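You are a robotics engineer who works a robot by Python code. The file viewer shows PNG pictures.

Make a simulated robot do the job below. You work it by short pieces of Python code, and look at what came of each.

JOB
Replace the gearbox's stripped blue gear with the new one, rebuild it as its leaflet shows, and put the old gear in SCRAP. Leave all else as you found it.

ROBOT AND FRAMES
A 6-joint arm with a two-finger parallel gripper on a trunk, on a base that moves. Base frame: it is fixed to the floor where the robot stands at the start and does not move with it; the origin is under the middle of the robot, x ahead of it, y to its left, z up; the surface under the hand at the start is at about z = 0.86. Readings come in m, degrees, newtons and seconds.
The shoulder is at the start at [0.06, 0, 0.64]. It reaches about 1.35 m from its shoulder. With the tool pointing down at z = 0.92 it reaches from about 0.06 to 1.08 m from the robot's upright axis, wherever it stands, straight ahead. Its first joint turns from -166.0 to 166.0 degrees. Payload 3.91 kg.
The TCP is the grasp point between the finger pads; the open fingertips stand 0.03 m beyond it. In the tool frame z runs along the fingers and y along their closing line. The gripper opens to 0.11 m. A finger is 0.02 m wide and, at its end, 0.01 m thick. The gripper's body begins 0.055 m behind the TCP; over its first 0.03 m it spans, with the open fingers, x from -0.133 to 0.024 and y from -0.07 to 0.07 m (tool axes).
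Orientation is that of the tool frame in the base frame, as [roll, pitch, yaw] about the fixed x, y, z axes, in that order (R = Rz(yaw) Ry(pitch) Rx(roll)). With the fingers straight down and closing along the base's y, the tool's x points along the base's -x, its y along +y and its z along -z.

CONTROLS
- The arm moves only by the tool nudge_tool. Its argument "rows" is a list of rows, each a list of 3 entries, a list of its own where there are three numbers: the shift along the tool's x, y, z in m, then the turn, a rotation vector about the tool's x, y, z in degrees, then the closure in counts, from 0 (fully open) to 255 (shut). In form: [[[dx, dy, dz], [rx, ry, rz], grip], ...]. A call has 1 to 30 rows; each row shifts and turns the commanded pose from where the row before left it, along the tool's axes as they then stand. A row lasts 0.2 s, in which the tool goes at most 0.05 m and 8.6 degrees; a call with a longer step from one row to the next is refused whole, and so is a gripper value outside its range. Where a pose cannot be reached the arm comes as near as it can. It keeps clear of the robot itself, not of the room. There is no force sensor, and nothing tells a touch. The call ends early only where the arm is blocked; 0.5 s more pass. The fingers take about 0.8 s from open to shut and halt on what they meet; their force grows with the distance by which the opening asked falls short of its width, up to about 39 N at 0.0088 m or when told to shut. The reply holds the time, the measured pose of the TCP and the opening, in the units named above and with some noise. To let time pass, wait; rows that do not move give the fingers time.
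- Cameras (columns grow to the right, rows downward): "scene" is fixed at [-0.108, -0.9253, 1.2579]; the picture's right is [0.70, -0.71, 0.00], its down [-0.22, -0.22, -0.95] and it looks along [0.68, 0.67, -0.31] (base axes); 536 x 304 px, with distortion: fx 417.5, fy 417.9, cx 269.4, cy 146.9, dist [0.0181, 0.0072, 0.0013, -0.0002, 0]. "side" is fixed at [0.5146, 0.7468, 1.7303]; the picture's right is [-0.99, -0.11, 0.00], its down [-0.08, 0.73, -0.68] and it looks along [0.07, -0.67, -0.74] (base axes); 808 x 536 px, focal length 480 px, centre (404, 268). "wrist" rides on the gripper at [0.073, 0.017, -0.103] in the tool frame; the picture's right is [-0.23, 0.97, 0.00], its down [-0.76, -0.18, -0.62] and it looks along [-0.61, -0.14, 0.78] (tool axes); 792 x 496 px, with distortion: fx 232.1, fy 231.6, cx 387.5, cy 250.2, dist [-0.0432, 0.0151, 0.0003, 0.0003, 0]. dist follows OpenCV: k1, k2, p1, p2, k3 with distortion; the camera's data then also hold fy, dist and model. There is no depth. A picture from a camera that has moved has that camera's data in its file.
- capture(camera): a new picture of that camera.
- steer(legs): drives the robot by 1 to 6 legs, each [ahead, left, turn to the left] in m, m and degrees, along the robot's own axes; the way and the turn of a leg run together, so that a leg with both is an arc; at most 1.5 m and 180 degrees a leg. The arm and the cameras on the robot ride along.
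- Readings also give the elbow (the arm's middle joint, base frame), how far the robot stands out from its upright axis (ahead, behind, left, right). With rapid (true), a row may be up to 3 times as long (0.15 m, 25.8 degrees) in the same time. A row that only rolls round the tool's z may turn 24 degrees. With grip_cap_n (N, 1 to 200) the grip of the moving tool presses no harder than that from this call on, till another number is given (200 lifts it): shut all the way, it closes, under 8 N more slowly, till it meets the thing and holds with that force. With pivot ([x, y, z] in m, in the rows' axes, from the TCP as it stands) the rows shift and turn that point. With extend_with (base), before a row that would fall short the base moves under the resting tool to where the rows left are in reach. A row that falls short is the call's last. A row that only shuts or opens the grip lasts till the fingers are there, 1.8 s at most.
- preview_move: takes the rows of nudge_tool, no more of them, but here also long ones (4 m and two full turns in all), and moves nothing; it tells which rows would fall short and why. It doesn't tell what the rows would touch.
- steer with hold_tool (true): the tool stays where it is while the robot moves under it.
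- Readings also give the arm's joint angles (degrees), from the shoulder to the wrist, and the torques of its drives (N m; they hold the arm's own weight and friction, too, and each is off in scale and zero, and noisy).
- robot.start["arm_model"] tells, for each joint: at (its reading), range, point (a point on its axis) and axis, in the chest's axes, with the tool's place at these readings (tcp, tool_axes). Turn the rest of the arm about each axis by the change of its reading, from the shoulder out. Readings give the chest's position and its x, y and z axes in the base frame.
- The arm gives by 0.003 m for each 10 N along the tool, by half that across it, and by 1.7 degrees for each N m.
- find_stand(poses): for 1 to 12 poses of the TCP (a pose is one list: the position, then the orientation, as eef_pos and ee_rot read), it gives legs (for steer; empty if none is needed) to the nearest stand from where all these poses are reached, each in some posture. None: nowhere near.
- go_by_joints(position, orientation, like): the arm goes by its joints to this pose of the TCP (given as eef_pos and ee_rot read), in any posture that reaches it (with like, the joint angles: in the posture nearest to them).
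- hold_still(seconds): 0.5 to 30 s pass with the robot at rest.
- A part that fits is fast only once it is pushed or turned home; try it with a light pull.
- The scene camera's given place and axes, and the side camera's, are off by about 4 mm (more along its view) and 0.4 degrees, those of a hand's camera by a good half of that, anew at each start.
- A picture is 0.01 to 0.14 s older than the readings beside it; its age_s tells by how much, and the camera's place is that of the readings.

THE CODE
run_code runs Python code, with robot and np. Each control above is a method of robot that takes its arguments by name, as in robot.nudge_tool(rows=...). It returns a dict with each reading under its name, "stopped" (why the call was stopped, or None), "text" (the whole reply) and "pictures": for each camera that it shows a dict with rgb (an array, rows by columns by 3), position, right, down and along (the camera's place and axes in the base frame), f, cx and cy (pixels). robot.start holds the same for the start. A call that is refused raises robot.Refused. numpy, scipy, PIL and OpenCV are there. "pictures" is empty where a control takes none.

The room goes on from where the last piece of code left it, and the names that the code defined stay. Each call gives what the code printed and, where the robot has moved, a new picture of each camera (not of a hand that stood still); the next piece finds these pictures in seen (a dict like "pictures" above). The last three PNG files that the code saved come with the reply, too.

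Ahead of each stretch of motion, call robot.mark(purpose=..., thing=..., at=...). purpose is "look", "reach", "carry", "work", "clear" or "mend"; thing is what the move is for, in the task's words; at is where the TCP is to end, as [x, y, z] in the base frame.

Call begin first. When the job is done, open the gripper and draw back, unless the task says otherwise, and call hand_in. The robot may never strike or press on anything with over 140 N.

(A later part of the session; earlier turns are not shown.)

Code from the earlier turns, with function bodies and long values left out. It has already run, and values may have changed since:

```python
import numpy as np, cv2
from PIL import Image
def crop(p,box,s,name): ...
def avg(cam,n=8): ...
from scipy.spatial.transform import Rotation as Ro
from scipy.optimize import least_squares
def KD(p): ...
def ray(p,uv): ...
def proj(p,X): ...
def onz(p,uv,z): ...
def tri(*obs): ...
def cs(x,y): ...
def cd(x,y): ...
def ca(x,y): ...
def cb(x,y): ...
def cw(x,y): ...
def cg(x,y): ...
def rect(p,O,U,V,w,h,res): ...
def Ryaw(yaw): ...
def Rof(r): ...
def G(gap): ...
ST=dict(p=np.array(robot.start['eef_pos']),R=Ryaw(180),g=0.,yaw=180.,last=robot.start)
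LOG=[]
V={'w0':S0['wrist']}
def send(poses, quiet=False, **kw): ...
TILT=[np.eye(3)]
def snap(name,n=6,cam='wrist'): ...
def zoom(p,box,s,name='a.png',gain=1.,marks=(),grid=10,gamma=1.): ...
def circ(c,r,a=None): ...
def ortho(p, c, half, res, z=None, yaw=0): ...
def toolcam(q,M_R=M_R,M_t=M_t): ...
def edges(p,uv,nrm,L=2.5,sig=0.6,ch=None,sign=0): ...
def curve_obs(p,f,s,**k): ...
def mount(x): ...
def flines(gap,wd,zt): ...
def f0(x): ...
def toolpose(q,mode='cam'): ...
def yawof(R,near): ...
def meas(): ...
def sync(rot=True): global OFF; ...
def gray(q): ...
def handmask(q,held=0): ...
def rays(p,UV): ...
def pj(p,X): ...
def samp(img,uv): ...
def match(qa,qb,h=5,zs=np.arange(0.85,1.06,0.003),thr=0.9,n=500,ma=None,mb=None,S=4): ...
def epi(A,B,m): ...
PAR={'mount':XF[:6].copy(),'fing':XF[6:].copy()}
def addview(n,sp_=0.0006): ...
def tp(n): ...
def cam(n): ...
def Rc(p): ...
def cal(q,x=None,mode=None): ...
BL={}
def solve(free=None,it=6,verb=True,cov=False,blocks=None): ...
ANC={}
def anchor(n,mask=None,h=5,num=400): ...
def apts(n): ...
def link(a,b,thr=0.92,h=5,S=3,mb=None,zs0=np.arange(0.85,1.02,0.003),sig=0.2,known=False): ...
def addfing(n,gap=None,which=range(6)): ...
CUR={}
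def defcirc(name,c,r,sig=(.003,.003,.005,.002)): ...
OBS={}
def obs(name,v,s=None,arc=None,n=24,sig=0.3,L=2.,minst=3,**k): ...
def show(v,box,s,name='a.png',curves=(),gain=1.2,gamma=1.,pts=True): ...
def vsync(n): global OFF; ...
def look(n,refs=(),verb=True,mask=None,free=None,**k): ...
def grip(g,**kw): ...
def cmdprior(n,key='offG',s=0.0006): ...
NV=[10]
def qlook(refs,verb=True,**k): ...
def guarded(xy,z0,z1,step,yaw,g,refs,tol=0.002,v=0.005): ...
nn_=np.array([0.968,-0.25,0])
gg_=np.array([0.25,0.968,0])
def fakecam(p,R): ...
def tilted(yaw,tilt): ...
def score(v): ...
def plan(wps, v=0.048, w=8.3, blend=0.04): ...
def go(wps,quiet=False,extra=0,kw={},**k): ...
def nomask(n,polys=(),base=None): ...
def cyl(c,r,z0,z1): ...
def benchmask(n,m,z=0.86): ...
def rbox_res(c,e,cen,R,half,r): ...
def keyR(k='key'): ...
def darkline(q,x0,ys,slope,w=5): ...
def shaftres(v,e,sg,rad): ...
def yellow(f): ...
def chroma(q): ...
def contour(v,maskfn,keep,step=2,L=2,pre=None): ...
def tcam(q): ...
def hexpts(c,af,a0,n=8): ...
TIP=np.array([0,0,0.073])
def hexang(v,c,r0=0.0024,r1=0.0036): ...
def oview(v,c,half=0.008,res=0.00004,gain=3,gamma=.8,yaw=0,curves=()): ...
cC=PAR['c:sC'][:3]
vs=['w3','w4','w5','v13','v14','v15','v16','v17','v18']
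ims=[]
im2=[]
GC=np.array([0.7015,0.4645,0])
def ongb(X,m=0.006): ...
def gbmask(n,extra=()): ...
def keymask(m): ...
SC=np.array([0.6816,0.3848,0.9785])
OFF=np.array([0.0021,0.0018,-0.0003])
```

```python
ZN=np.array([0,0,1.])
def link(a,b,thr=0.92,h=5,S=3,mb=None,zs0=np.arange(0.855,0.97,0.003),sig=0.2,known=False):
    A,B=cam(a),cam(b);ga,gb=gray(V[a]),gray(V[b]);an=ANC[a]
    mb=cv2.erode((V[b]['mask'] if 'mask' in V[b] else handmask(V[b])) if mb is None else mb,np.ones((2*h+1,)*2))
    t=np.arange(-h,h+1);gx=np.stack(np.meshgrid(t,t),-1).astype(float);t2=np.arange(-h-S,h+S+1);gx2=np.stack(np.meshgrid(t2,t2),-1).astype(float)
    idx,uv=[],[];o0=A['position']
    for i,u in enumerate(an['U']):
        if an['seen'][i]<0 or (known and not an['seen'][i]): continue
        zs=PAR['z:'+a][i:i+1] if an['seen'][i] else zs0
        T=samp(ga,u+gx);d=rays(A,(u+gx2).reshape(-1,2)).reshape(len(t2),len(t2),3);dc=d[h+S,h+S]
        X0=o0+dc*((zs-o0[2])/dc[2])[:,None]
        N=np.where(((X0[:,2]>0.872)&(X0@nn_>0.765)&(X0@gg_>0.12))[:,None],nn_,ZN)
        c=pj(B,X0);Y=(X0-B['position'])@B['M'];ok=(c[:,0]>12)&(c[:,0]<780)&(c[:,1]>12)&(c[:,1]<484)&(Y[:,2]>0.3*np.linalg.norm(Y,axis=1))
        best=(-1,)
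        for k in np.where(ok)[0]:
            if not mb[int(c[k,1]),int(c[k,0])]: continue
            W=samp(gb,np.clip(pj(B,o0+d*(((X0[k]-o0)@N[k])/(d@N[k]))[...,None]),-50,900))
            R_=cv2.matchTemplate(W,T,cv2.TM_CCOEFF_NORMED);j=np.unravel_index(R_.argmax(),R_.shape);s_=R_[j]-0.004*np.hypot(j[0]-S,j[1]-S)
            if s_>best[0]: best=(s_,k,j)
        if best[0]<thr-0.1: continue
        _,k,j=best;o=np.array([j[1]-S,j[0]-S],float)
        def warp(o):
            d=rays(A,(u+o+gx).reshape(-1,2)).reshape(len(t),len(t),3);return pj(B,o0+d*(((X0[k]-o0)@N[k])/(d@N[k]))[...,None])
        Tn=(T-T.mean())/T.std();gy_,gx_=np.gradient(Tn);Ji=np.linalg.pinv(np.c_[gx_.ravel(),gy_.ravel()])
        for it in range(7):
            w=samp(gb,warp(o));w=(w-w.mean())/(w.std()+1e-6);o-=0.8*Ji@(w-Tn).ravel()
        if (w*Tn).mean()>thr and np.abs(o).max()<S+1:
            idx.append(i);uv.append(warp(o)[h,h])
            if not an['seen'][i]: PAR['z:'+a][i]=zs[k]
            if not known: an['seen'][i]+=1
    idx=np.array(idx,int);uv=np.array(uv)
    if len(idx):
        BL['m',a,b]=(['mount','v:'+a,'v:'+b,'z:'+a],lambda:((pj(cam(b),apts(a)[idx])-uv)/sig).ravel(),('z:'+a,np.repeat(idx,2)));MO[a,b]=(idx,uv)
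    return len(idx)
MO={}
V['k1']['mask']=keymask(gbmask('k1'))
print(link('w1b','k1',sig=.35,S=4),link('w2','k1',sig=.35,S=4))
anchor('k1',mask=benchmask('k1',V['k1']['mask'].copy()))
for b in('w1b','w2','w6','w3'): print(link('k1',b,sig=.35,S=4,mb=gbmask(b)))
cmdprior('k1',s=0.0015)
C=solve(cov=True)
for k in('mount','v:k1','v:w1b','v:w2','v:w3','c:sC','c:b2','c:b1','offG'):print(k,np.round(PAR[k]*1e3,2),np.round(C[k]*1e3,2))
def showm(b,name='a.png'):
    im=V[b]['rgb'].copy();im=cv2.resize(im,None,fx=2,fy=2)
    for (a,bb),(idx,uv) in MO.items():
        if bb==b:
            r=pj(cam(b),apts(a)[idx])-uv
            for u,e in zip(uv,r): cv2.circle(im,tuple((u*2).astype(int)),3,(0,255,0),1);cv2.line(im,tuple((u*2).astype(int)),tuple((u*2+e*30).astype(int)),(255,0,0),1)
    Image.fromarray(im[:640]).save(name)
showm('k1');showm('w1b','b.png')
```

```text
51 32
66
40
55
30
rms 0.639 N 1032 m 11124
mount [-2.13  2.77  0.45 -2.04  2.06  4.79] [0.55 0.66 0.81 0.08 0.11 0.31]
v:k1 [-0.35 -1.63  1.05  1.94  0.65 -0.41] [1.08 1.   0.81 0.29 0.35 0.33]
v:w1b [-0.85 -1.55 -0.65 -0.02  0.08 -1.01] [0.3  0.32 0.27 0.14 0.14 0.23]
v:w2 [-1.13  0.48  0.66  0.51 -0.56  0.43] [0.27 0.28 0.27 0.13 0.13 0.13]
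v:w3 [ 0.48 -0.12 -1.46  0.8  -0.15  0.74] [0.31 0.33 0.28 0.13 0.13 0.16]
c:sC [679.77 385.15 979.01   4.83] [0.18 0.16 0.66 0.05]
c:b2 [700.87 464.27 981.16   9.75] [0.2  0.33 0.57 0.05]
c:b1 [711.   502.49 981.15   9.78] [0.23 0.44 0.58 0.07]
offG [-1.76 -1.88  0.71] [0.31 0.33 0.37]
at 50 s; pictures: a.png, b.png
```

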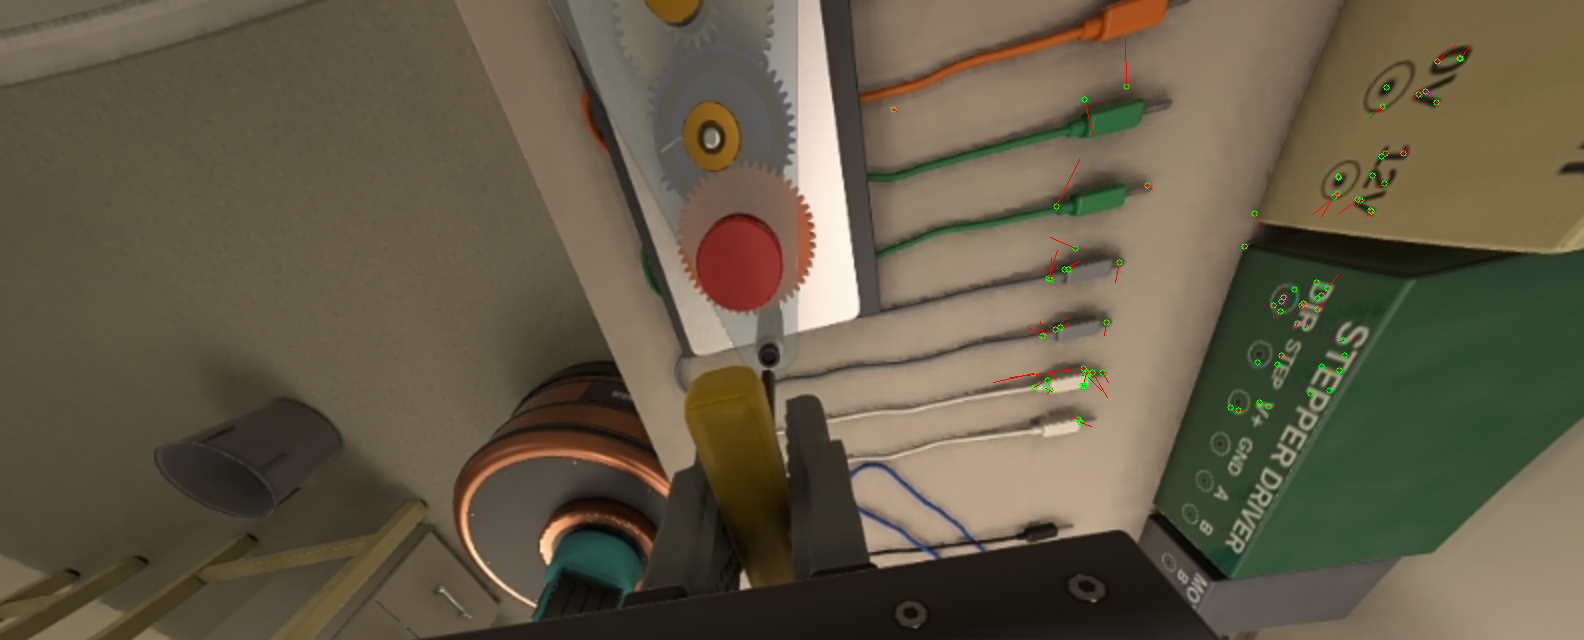

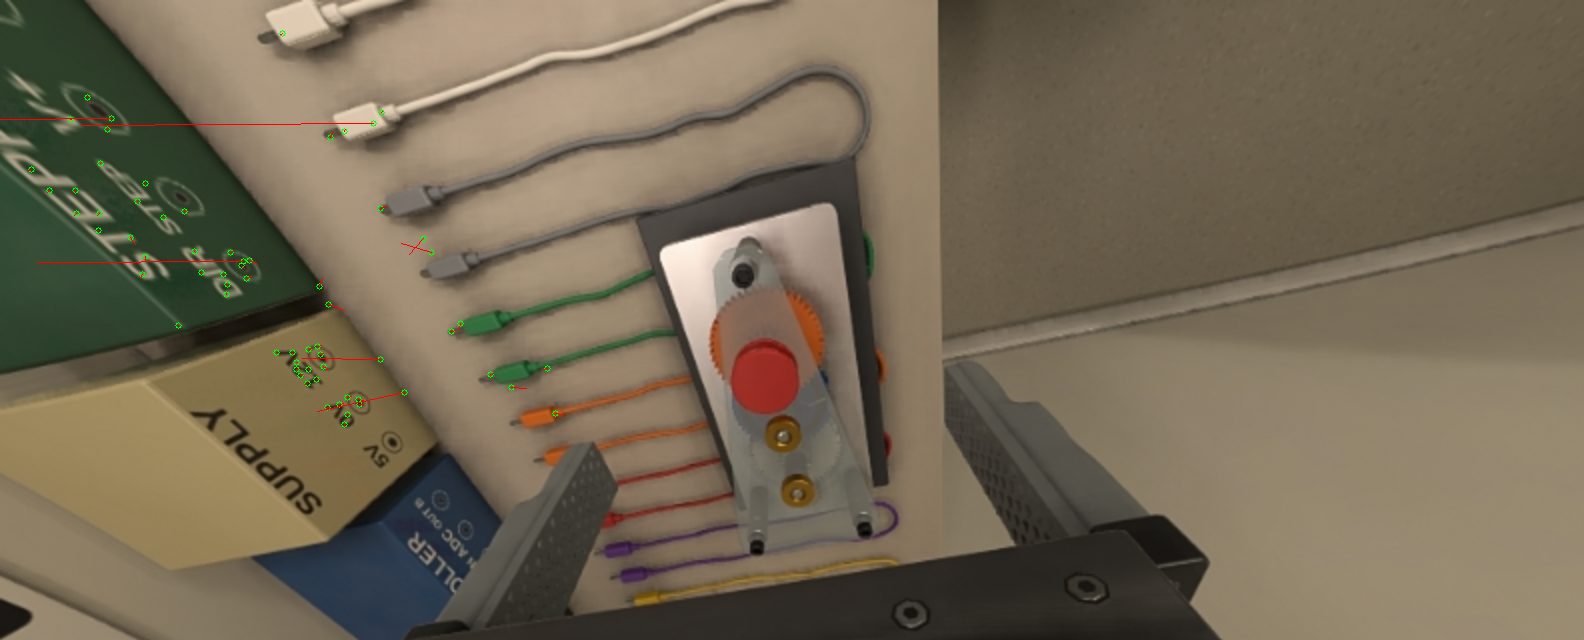

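```python
def prune(thr=1.0):
    nb=0
    for (a,b),(idx,uv) in list(MO.items()):
        if ('m',a,b) not in BL: continue
        r=np.linalg.norm(pj(cam(b),apts(a)[idx])-uv,axis=1);ok=r<thr;nb+=(~ok).sum()
        if ok.all(): continue
        sig=SG.get((a,b),0.25);idx,uv=idx[ok],uv[ok];MO[a,b]=(idx,uv)
        if len(idx)==0: del BL['m',a,b];continue
        BL['m',a,b]=(['mount','v:'+a,'v:'+b,'z:'+a],(lambda a,b,idx,uv,sig:lambda:((pj(cam(b),apts(a)[idx])-uv)/sig).ravel())(a,b,idx,uv,sig),('z:'+a,np.repeat(idx,2)))
    return nb
SG={k:0.35 for k in MO}
print(prune())
# drop the passing views from the map; relink the two post-slide ones without gearbox features
for k in list(BL):
    if k[0]=='m' and (k[2].startswith('v') or k[2]=='w7'): del BL[k]
for b in('v21','v22'):
    V[b]['mask']=gbmask(b);print([link(a,b,known=True) for a in('w1b','w2','k1')])
defcirc('sC1',[0.6816,0.3848,0.979],0.0048)
for it in range(3):
    for v in('v21','v22','k1'): obs('sC1',v,arc=(80,280),n=16,L=1.5)
    C=solve(cov=True,it=3);prune()
for k in('mount','v:k1','c:sC','c:sC1','offG'):print(k,np.round(PAR[k]*1e3,2),np.round(C[k]*1e3,2))
p,R=tp('k1');print('tip',(p+R@TIP)*1e3,'raw',(p-V['k1']['cmd'])*1e3,Ro.from_matrix(R@Ryaw(75.3).T).as_rotvec(degrees=True))
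Image.fromarray(np.hstack([oview(v,PAR['c:sC1'][:3],curves=[CUR['sC1'][1](np.linspace(0,6.28,40))],gain=2) for v in('v21','v22','k1')])).save('a.png')
```

```text
27
[73, 117, 40]
[64, 102, 33]
rms 0.546 N 964 m 6454
rms 0.536 N 964 m 6428
rms 0.536 N 964 m 6428
mount [-2.17  2.46  0.39 -2.01  2.05  4.79] [0.54 0.67 0.81 0.08 0.11 0.31]
v:k1 [-0.58 -1.51  0.86  1.69  0.65 -0.62] [1.08 1.   0.83 0.32 0.35 0.33]
c:sC [679.4  385.03 978.81   4.83] [0.23 0.21 0.7  0.05]
c:sC1 [681.48 384.22 977.57   4.88] [0.23 0.21 0.76 0.06]
offG [-2.14 -2.05  0.61] [0.34 0.36 0.39]
tip [ 683.8646  388.6454 1010.7899] raw [ 0.2854  1.7651 -0.9107] [ 0.2199  0.095  -0.0578]
at 50 s; pictures: a.png
```

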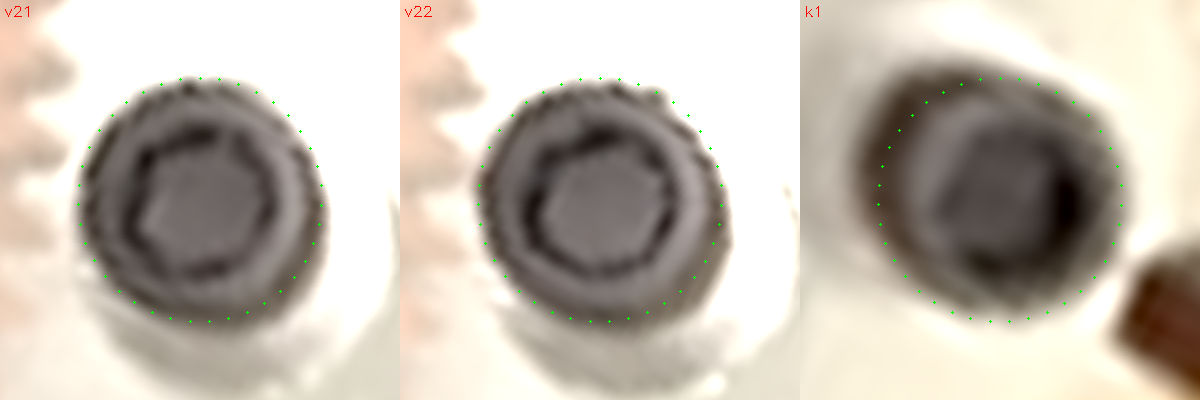

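```python
for L in LOG:
    r=L['r'];e=np.array(r['eef_pos']);pc=L.get('pc',e)
    print(r['t'],np.round(L['cmd']*1e3),'raw',np.round(((e+pc)/2-L['cmd'])*1e3,1),'rot',np.round(Ro.from_matrix(L.get('Rm',Rof(r))@L['R'].T).as_rotvec(degrees=True),2),r['robot x, y, heading'],r['joint angles'])
```

```text
3.5 [ 683.  415. 1100.] raw [-2.2 -1.1  1.2] rot [-0.27 -0.24 -0.3 ] [-0.0043, -0.0038, 0.1] [-33.7, 15.5, 0.0, 67.7, -0.3, 96.5, -41.5]
6.2 [ 691.  426. 1041.] raw [-2.5 -2.1  0.3] rot [-0.04 -0.17  0.08] [-0.0043, -0.0038, 0.1] [-33.9, 15.8, 0.0, 73.5, 0.3, 90.4, -42.1]
7.8 [ 693.  428. 1011.] raw [-2.5 -1.8  1.1] rot [ 0.02 -0.01 -0.  ] [-0.0043, -0.0038, 0.1] [-34.0, 16.0, 0.0, 76.2, 0.2, 87.6, -41.4]
8.7 [ 693.  428. 1011.] raw [-2.6 -1.4  0.7] rot [-0.09  0.24 -0.  ] [-0.0043, -0.0038, 0.1] [-34.0, 16.1, 0.0, 76.2, 0.2, 87.8, -41.4]
10.0 [ 693.  428. 1023.] raw [-0.7 -2.2  0.2] rot [-0.17  0.06 -0.03] [-0.0043, -0.0038, 0.1] [-34.0, 16.2, 0.0, 74.9, 0.2, 89.0, -41.4]
11.5 [ 693.  428. 1084.] raw [-2.5 -0.7 -0.2] rot [-0.08  0.13 -0.05] [-0.0043, -0.0038, 0.1] [-34.1, 16.9, 0.0, 67.6, 0.2, 95.6, -41.3]
12.9 [ 693.  428. 1074.] raw [-1.8 -1.4  0. ] rot [-0.18  0.19 -0.11] [-0.0043, -0.0038, 0.1] [-34.0, 16.8, 0.0, 68.7, 0.2, 94.6, -41.5]
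14.1 [ 693.  428. 1060.] raw [-0.8 -2.4  0.2] rot [-0.09  0.05 -0.12] [-0.0043, -0.0038, 0.1] [-34.0, 16.5, 0.0, 70.5, 0.2, 93.0, -41.5]
15.3 [ 693.  428. 1047.] raw [-2.  -0.7  0.5] rot [-0.13  0.08 -0.03] [-0.0043, -0.0038, 0.1] [-34.1, 16.4, 0.0, 72.0, 0.2, 91.7, -41.4]
16.4 [ 693.  428. 1035.] raw [-1.2 -1.   1.5] rot [-0.15  0.12  0.  ] [-0.0043, -0.0038, 0.1] [-34.1, 16.3, 0.0, 73.4, 0.2, 90.4, -41.4]
17.6 [ 693.  428. 1022.] raw [-1.6 -1.8 -0.6] rot [-0.04  0.21 -0.04] [-0.0043, -0.0038, 0.1] [-34.1, 16.2, 0.0, 75.1, 0.2, 88.9, -41.4]
18.7 [ 693.  428. 1011.] raw [-1.4 -1.3  1.1] rot [-0.01  0.03 -0.03] [-0.0043, -0.0038, 0.1] [-34.0, 16.1, 0.0, 76.2, 0.2, 87.7, -41.4]
19.4 [ 696.  427. 1011.] raw [-3.4 -1.6  0.9] rot [ 0.    0.35 -0.08] [-0.0043, -0.0038, 0.1] [-33.9, 16.3, 0.0, 76.0, 0.5, 88.0, -41.7]
20.5 [ 696.  427. 1015.] raw [-3.6 -0.5 -0.2] rot [ 0.09  0.54 -0.03] [-0.0043, -0.0038, 0.1] [-33.8, 16.4, 0.0, 75.6, 0.6, 88.5, -41.7]
21.7 [ 696.  427. 1020.] raw [-3.3 -1.  -0.7] rot [-0.02  0.26 -0.01] [-0.0043, -0.0038, 0.1] [-33.9, 16.3, 0.0, 75.2, 0.4, 88.8, -41.6]
22.9 [ 699.  426. 1023.] raw [-4.7 -0.4 -1.6] rot [0.07 0.99 0.02] [-0.0044, -0.0038, 0.1] [-33.7, 16.7, 0.0, 74.4, 0.9, 89.7, -41.9]
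23.9 [ 699.  426. 1026.] raw [-3.6 -0.1 -0.9] rot [-0.06  0.91 -0.08] [-0.0043, -0.0038, 0.1] [-33.6, 16.7, 0.0, 74.0, 0.8, 90.1, -41.9]
25.5 [ 694.  428. 1041.] raw [-0.5 -1.6  0.3] rot [-0.16 -0.   -0.19] [-0.0043, -0.0038, 0.1] [-33.9, 16.5, 0.0, 72.5, 0.1, 91.1, -41.5]
26.8 [ 694.  428. 1026.] raw [-2.3 -1.6 -0.7] rot [-0.16  0.04 -0.1 ] [-0.0043, -0.0038, 0.1] [-34.0, 16.3, 0.0, 74.5, 0.1, 89.2, -41.5]
28.0 [ 694.  428. 1011.] raw [-1.8 -1.6  2.4] rot [-0.05 -0.12 -0.14] [-0.0043, -0.0038, 0.1] [-34.0, 16.1, 0.0, 76.2, 0.1, 87.6, -41.5]
28.5 [ 694.  428. 1011.] raw [-2.9 -1.  -0.6] rot [-0.07 -0.08  0.  ] [-0.0043, -0.0038, 0.1] [-34.0, 16.1, 0.0, 76.3, 0.1, 87.5, -41.5]
32.9 [ 830. -125. 1074.] raw [-0.7 -2.4 -1.5] rot [-0.26 -0.09 -0.2 ] [-0.0043, -0.0038, 0.1] [8.7, 8.8, 0.0, 81.8, -3.0, 62.9, -12.1]
35.9 [ 532. -518. 1029.] raw [-1.4 -1.7 -1.3] rot [-0.07 -0.12 -0.04] [-0.0043, -0.0038, 0.1] [47.9, 10.0, 0.0, 82.6, -0.1, 87.4, -123.5]
37.4 [ 567. -673. 1024.] raw [-3.9 -2.   0.4] rot [-0.   -0.3   0.03] [-0.0043, -0.0038, 0.1] [53.4, 25.1, 0.0, 61.6, 0.1, 93.1, -129.0]
38.8 [ 633. -711. 1004.] raw [-3.9 -2.1 -0.5] rot [ 0.19 -0.14  0.01] [-0.0043, -0.0038, 0.1] [51.4, 33.9, 0.0, 49.5, 0.1, 96.6, -127.1]
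40.6 [ 634. -711.  937.] raw [-2.  -0.7 -0.2] rot [ 0.01 -0.2   0.06] [-0.0043, -0.0038, 0.1] [51.3, 32.8, 0.0, 58.5, 0.0, 88.6, -126.0]
41.3 [ 633. -712.  937.] raw [-2.3 -2.  -0.2] rot [ 0.05 -0.14 -0.1 ] [-0.0043, -0.0038, 0.1] [51.4, 32.8, 0.0, 58.4, 0.0, 88.7, -126.1]
41.9 [ 633. -712.  937.] raw [-3.  -1.6  0.1] rot [ 0.46 -0.02 -0.01] [-0.0043, -0.0038, 0.1] [51.4, 32.9, 0.0, 58.3, 0.0, 88.8, -126.0]
43.5 [ 633. -712.  991.] raw [-1.6 -1.2 -0.7] rot [ 0.23 -0.13 -0.04] [-0.0043, -0.0038, 0.1] [51.4, 33.7, 0.0, 51.3, 0.0, 95.0, -126.1]
50.1 [ 684.  387. 1085.] raw [-1.4  1.1 -0.3] rot [ 0.25 -0.02 -0.11] [-0.0043, -0.0038, 0.1] [-31.8, 13.8, 0.0, 71.7, 0.1, 94.2, 136.6]
at 50 s; pictures: none, as the robot has not moved
```

```python
def tipsync(n,tip=None):
    global OFF
    tip=TIP if tip is None else tip
    p,R=tp(n);OFF=V[n]['cmd']-(p+R@tip-Ryaw(ST['yaw'])@tip)
def klook(refs,name=None,verb=True,**k):
    NV[0]+=1;n=name or 'v%d'%NV[0];q=snap(n);addview(n);q['mask']=keymask(gbmask(n))
    c=[link(a,n,known=True,**k) for a in refs]
    if sum(c): solve(free=['v:'+n],verb=False,it=4)
    p,R=tp(n);t=p+R@TIP;w=ST['want']-[0,0,TIP[2]]
    if verb: print(n,c,'tip',np.round(t*1e3,1),'miss',np.round((t-w)*1e3,1),'corr',np.round(PAR['v:'+n][3:]*1e3,1),'rot',np.round(Ro.from_matrix(R@Ryaw(ST['yaw']).T).as_rotvec(degrees=True),2),'yaw',round(ST['yaw'],1),'tq',ST['last']['joint torques'][3:],'gap',ST['last']['finger_gap'])
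    return n
SC=PAR['c:sC1'][:3].copy();ZH=0.9785
tipsync('k1')
robot.mark(purpose='reach',thing='screw at the drum end (with the key)',at=[SC[0],SC[1],1.048])
go([([SC[0],SC[1],ZH+0.004+TIP[2]],75.3,255)],v=0.012)
n=klook(['k1'],'k2')
show(n,(365,165,405,210),20,'a.png',['sC1',hexpts(tp(n)[0]+tp(n)[1]@TIP,0.005,45.3)],gain=1.8,gamma=.8)
```

```text
n 4 t 51.4 pos [ 680.   381.3 1054.7] miss [-1.5 -3.  -0.8] rot [ 0.18  0.14 -0.14] gap 0.0151 j7 136.4 tq [1.64, -35.48, 0.26, -27.96, -0.15, -0.14, 0.26]
k2 [67] tip [680.2 383.2 981.8] miss [-1.3 -1.  -0.7] corr [0.3 1.6 0.1] rot [ 0.24  0.11 -0.02] yaw 75.3 tq [-27.96, -0.15, -0.14, 0.26] gap 0.0151
at 51 s; pictures: scene, wrist, side, a.png
```

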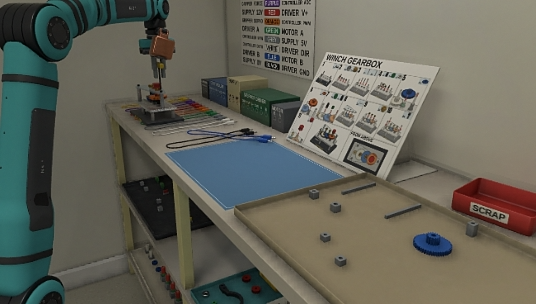

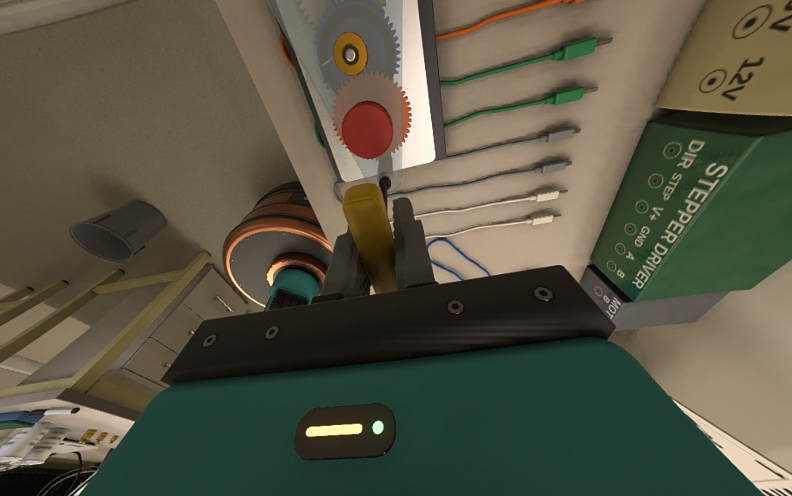

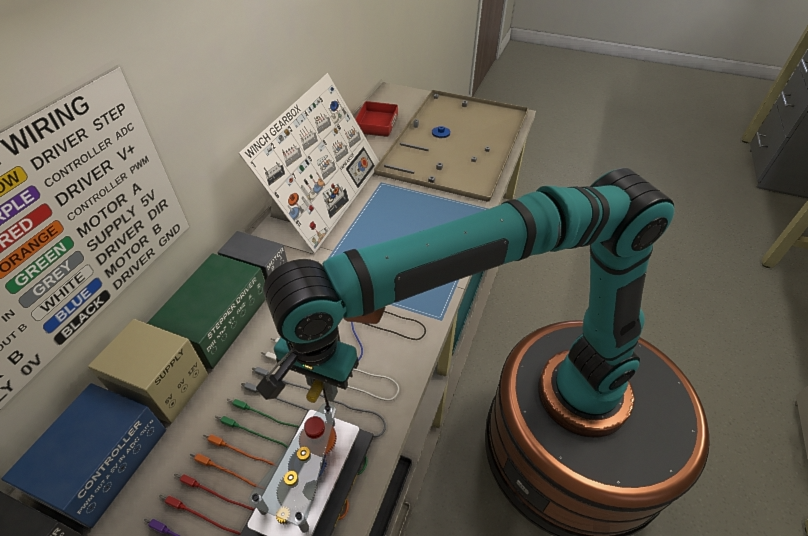

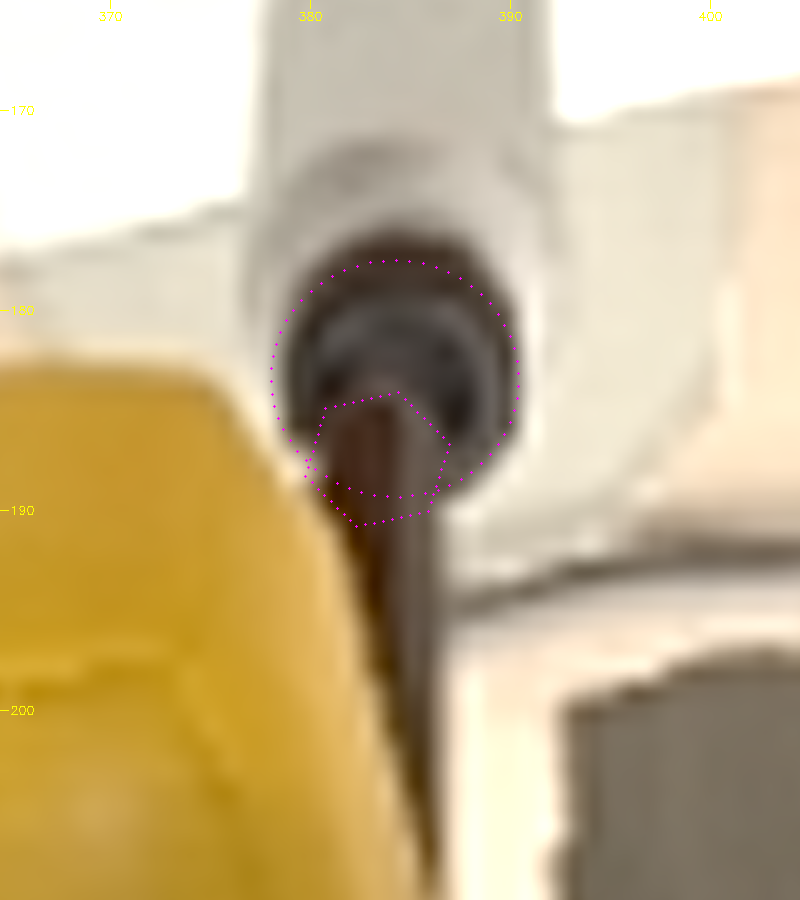

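```python
def refit(name,v,arcs=((70,135),(-115,-70)),zfix=True):
    # lateral refit of one circle from one view (height and radius kept)
    x=PAR['c:'+name].copy();c=cam(v);dv=c['position']-x[:3];a0=np.arctan2(dv[1],dv[0])
    s=a0+np.radians(np.concatenate([np.linspace(a,b,10) for a,b in arcs]))
    for it in range(3):
        e,nn,st=curve_obs(c,lambda s:circ(x[:3],x[3],s),s,L=1.5);ok=st>3
        so=least_squares(lambda d:np.r_[(((pj(c,circ(x[:3]+[d[0],d[1],0],x[3],s))-e)*nn).sum(1)*ok)/0.25,(x[:2]+d-PAR['c:'+name][:2])/0.001],[0,0],x_scale=1e-3,loss='soft_l1')
        x[:2]+=so.x
    OBS[name,v]=e;return x[:3]
print(refit('sC1','k2')*1e3,refit('sC1','k2',arcs=((-135,-70),(70,115)))*1e3,SC*1e3)
SC[:2]=(SC[:2]+refit('sC1','k2')[:2])/2
tipsync('k2')
go([([SC[0],SC[1],ZH+0.002+TIP[2]],75.3,255)],v=0.001,quiet=True)
n=klook(['k1'])
show(n,(365,165,405,210),20,'a.png',['sC1',hexpts(tp(n)[0]+tp(n)[1]@TIP,0.005,45.3)],gain=1.8,gamma=.8)
```

```text
[681.6004 383.9853 977.5741] [681.5261 383.8243 977.5741] [681.4793 384.2194 977.5741]
v25 [66] tip [681.4 383.1 981.7] miss [-0.2 -1.   1.2] corr [0.4 1.1 0.4] rot [ 0.24  0.08 -0.02] yaw 75.3 tq [-27.94, -0.19, -0.14, 0.3] gap 0.0151
at 52 s; pictures: scene, wrist, side, a.png
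```

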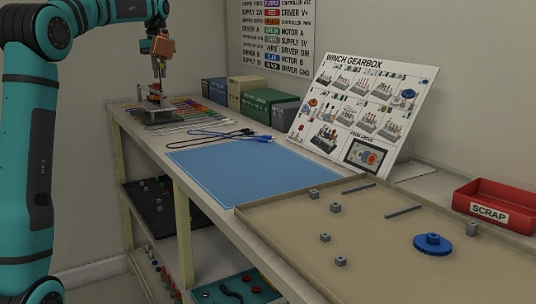

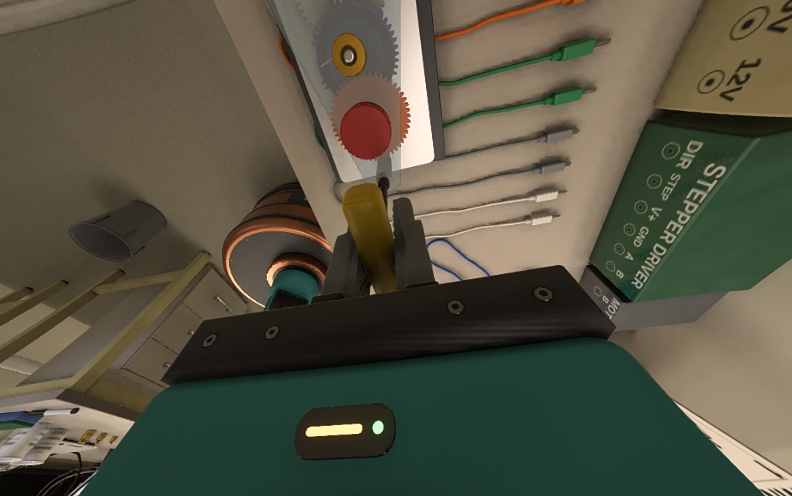

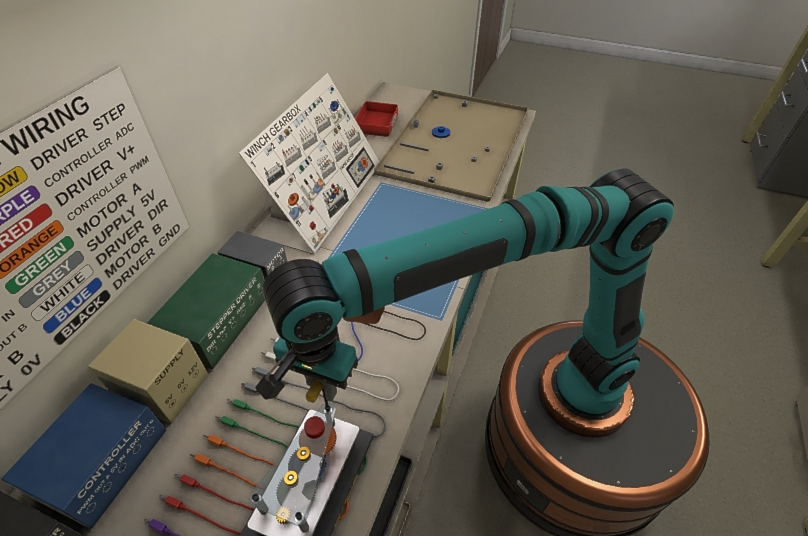

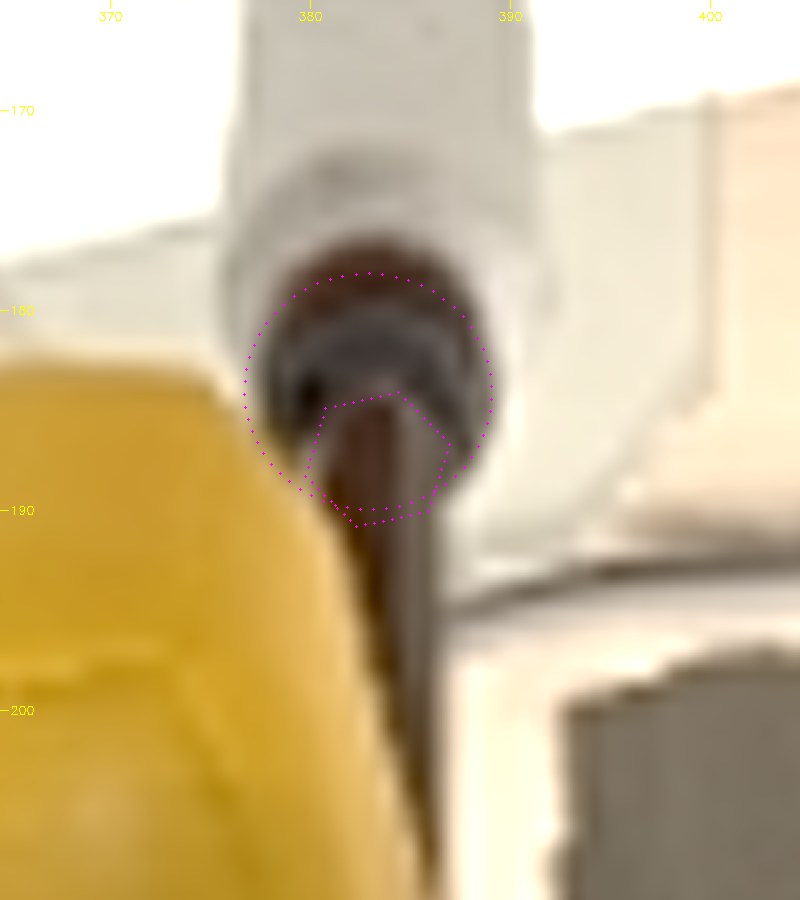

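```python
OFF+=np.array([0.0001,0.0007,-0.0005])
go([([SC[0],SC[1],ZH+0.0012+TIP[2]],75.3,255,0.001),([SC[0],SC[1],ZH-0.005+TIP[2]],75.3,255,0.0016)],quiet=True)
n=klook(['k1'])
show(n,(365,165,405,210),20,'a.png',['sC1',hexpts(tp(n)[0]+tp(n)[1]@TIP,0.005,45.3)],gain=1.8,gamma=.8)
```

```text
v26 [64] tip [681.6 383.4 975.3] miss [ 0.  -0.7  1.8] corr [0.6 0.8 0.1] rot [-0.    0.35 -0.02] yaw 75.3 tq [-25.78, -0.13, -0.41, 0.3] gap 0.0151
at 54 s; pictures: scene, wrist, side, a.png
```

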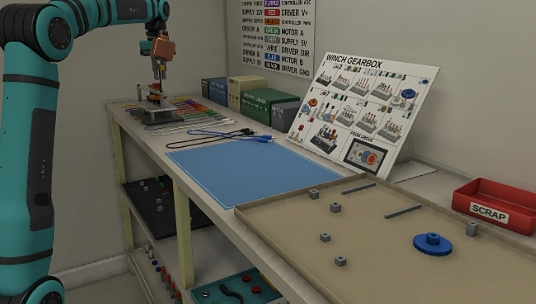

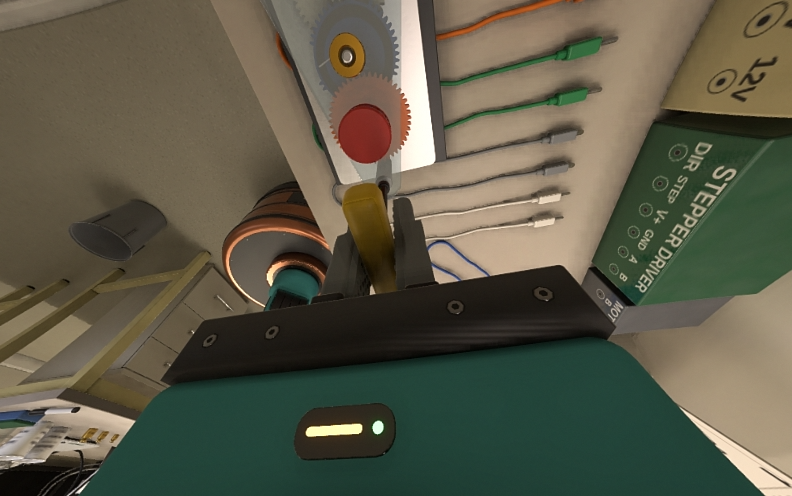

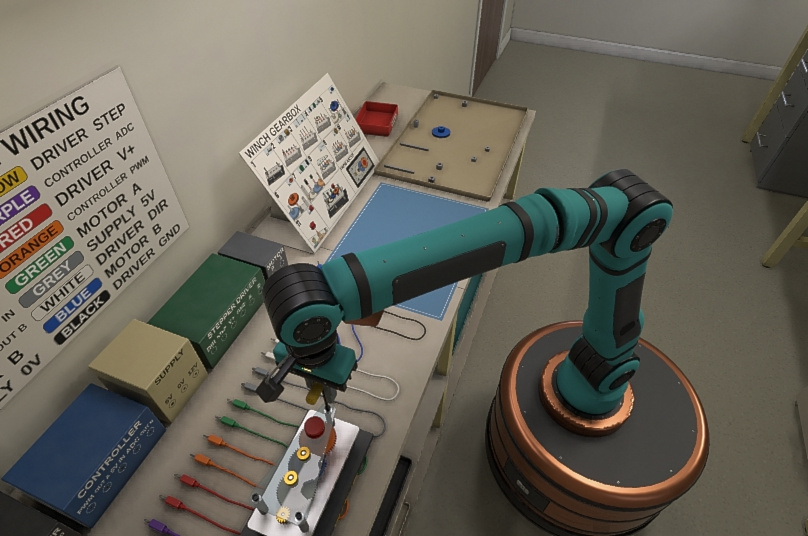

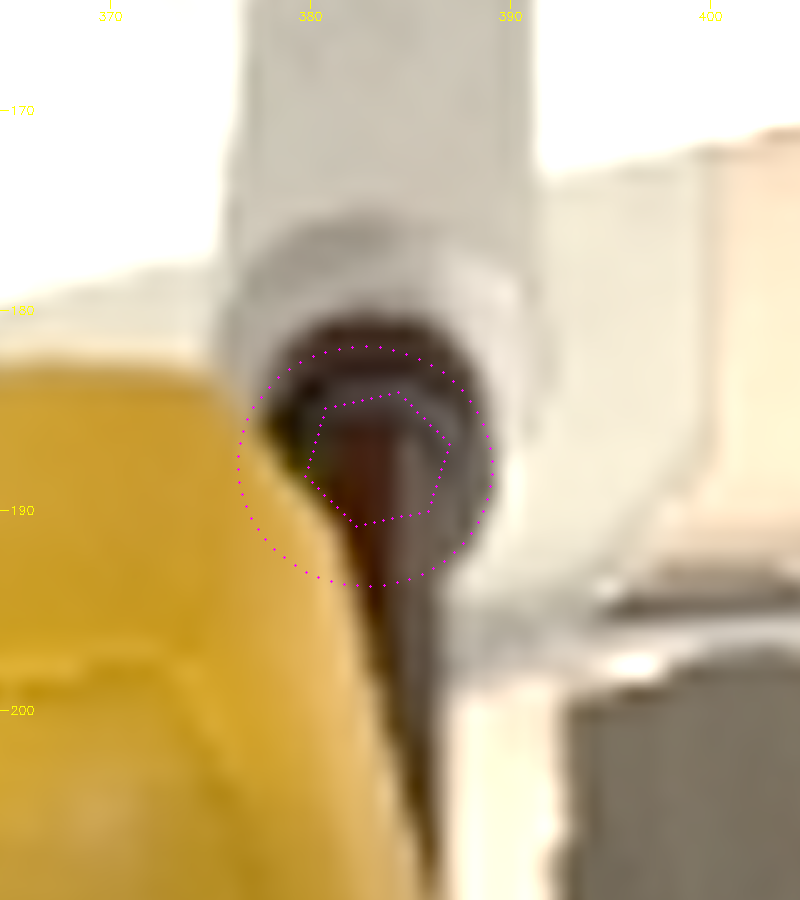

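```python
def roll(yaw,w=23.5,dz=0.,quiet=True):
    # pure rolls about the tool's own axis (optionally a few slower rows with dz)
    y0=ST['yaw'];n=int(np.ceil(abs(yaw-y0)/w+(1 if abs(yaw-y0)>2*w else 0)));wts=np.ones(n)
    if n>=3:wts[0]=wts[-1]=.5
    s=np.cumsum(wts)/wts.sum();p=ST['p'].copy()
    return [(p+[0,0,dz*x],TILT[0]@Ryaw(y0+(yaw-y0)*x),ST['g']) for x in s]
def doroll(yaw,**k):
    r=send(roll(yaw,**k),quiet=True);ST['yaw']=yaw;ST['want']=ST['p']-OFF;return r
robot.mark(purpose='work',thing='screw at the drum end (undo)',at=[SC[0],SC[1],1.048])
doroll(90.3,w=5);n1=klook(['k1'])
doroll(135.3,w=12);n2=klook(['k1','w1b'],S=4)
Image.fromarray(np.hstack([show(n,(330,90,440,215),7,None,['sC1'],gain=1.4,gamma=.8) for n in(n1,n2)])).save('a.png')
print(robot.preview_move(rows=[[[0,0,-0.0001],[0,0,-23],255]]))
```

```text
v27 [67] tip [681.5 383.3 975.4] miss [-0.1 -0.8  1.9] corr [-0.1  0.8  0. ] rot [ 0.11  0.29 -0.52] yaw 90.3 tq [-25.55, -0.2, -0.43, 0.28] gap 0.0151
v28 [6, 10] tip [682.  383.3 975.2] miss [ 0.4 -0.8  1.7] corr [-0.1  0.4  0. ] rot [ 0.02  0.08 -0.1 ] yaw 135.3 tq [-25.04, -0.3, 0.33, 0.25] gap 0.0151
{'stopped': None, 'text': 'every row is in reach', 'every row is in reach': '', 'pictures': {}}
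at 57 s; pictures: scene, wrist, side, a.png
```

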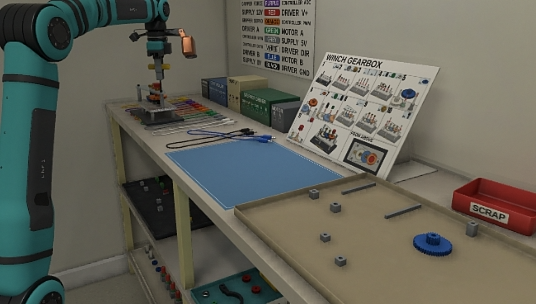

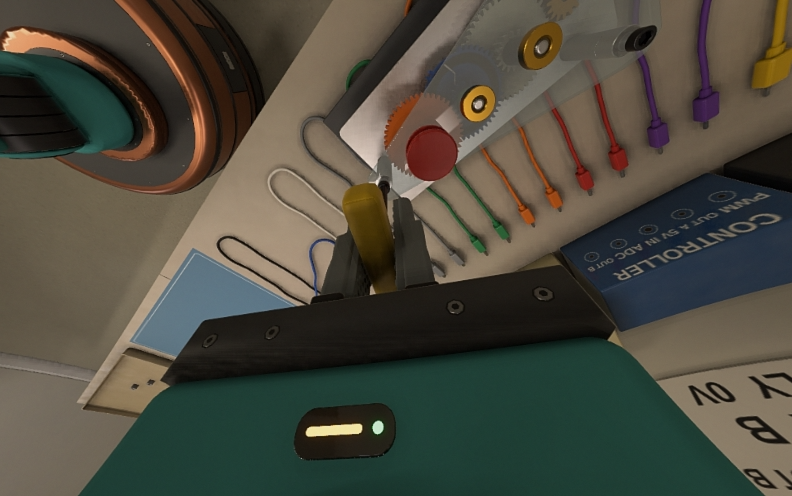

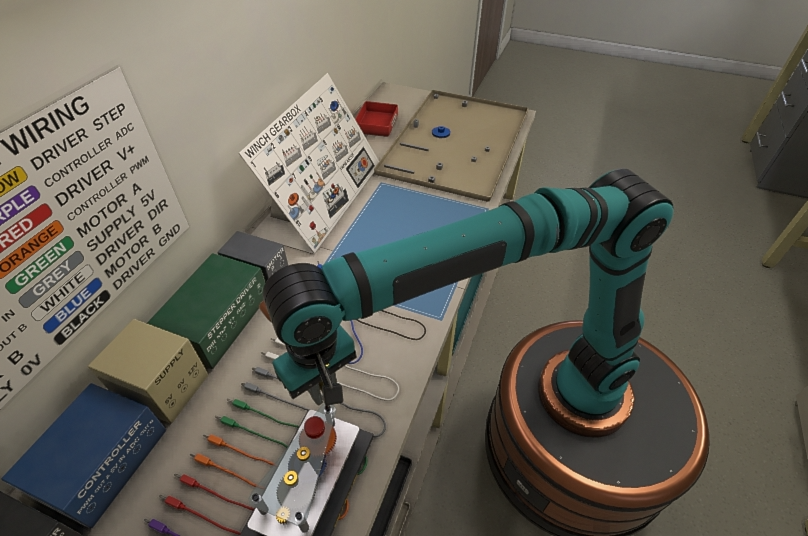

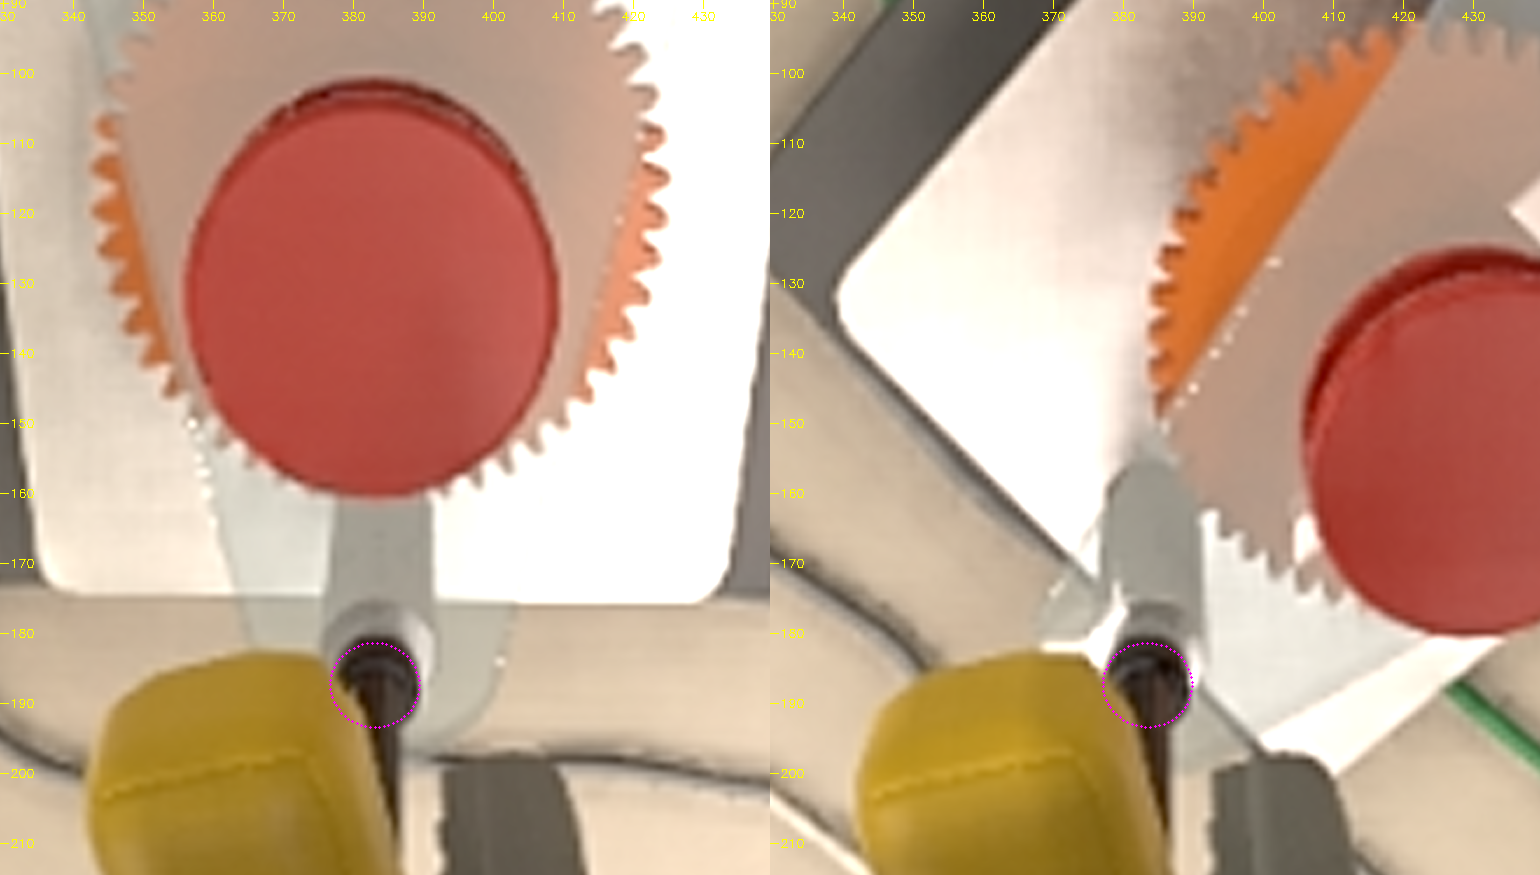

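```python
V['v28']['mask']=keymask(gbmask('v28'))
doroll(375.3);n3=klook(['k1','w1b','w2'],S=4)
def lift_back(zup,yaw,tail=None):
    P=[];p=ST['p'].copy();R=ST['R']
    for f in(.35,1.):P.append((p+[0,0,zup*f],R,255))
    keep=ST['p'];ST['p']=P[-1][0];P+=roll(yaw);ST['p']=keep
    r=send(P,quiet=True);ST['yaw']=yaw;ST['want']=ST['p']-OFF;return r
lift_back(0.013,75.3);n4=klook(['k1'])
Image.fromarray(np.hstack([show(n,(365,165,405,210),15,None,['sC1'],gain=1.8,gamma=.8) for n in('k2',n3,n4)])).save('a.png')
```

```text
v29 [0, 1, 2] tip [680.6 383.4 975.8] miss [-1.  -0.7  2.3] corr [-0.2 -0.2 -0.2] rot [ 0.19  0.49 -0.34] yaw 375.3 tq [-24.15, -0.73, -0.51, 0.3] gap 0.0151
v30 [65] tip [682.5 384.1 986. ] miss [ 0.9  0.  -0.5] corr [ 0.8  1.3 -0.2] rot [0.01 0.02 0.35] yaw 75.3 tq [-27.79, -0.21, -0.15, 0.24] gap 0.0151
at 63 s; pictures: scene, wrist, side, a.png
```

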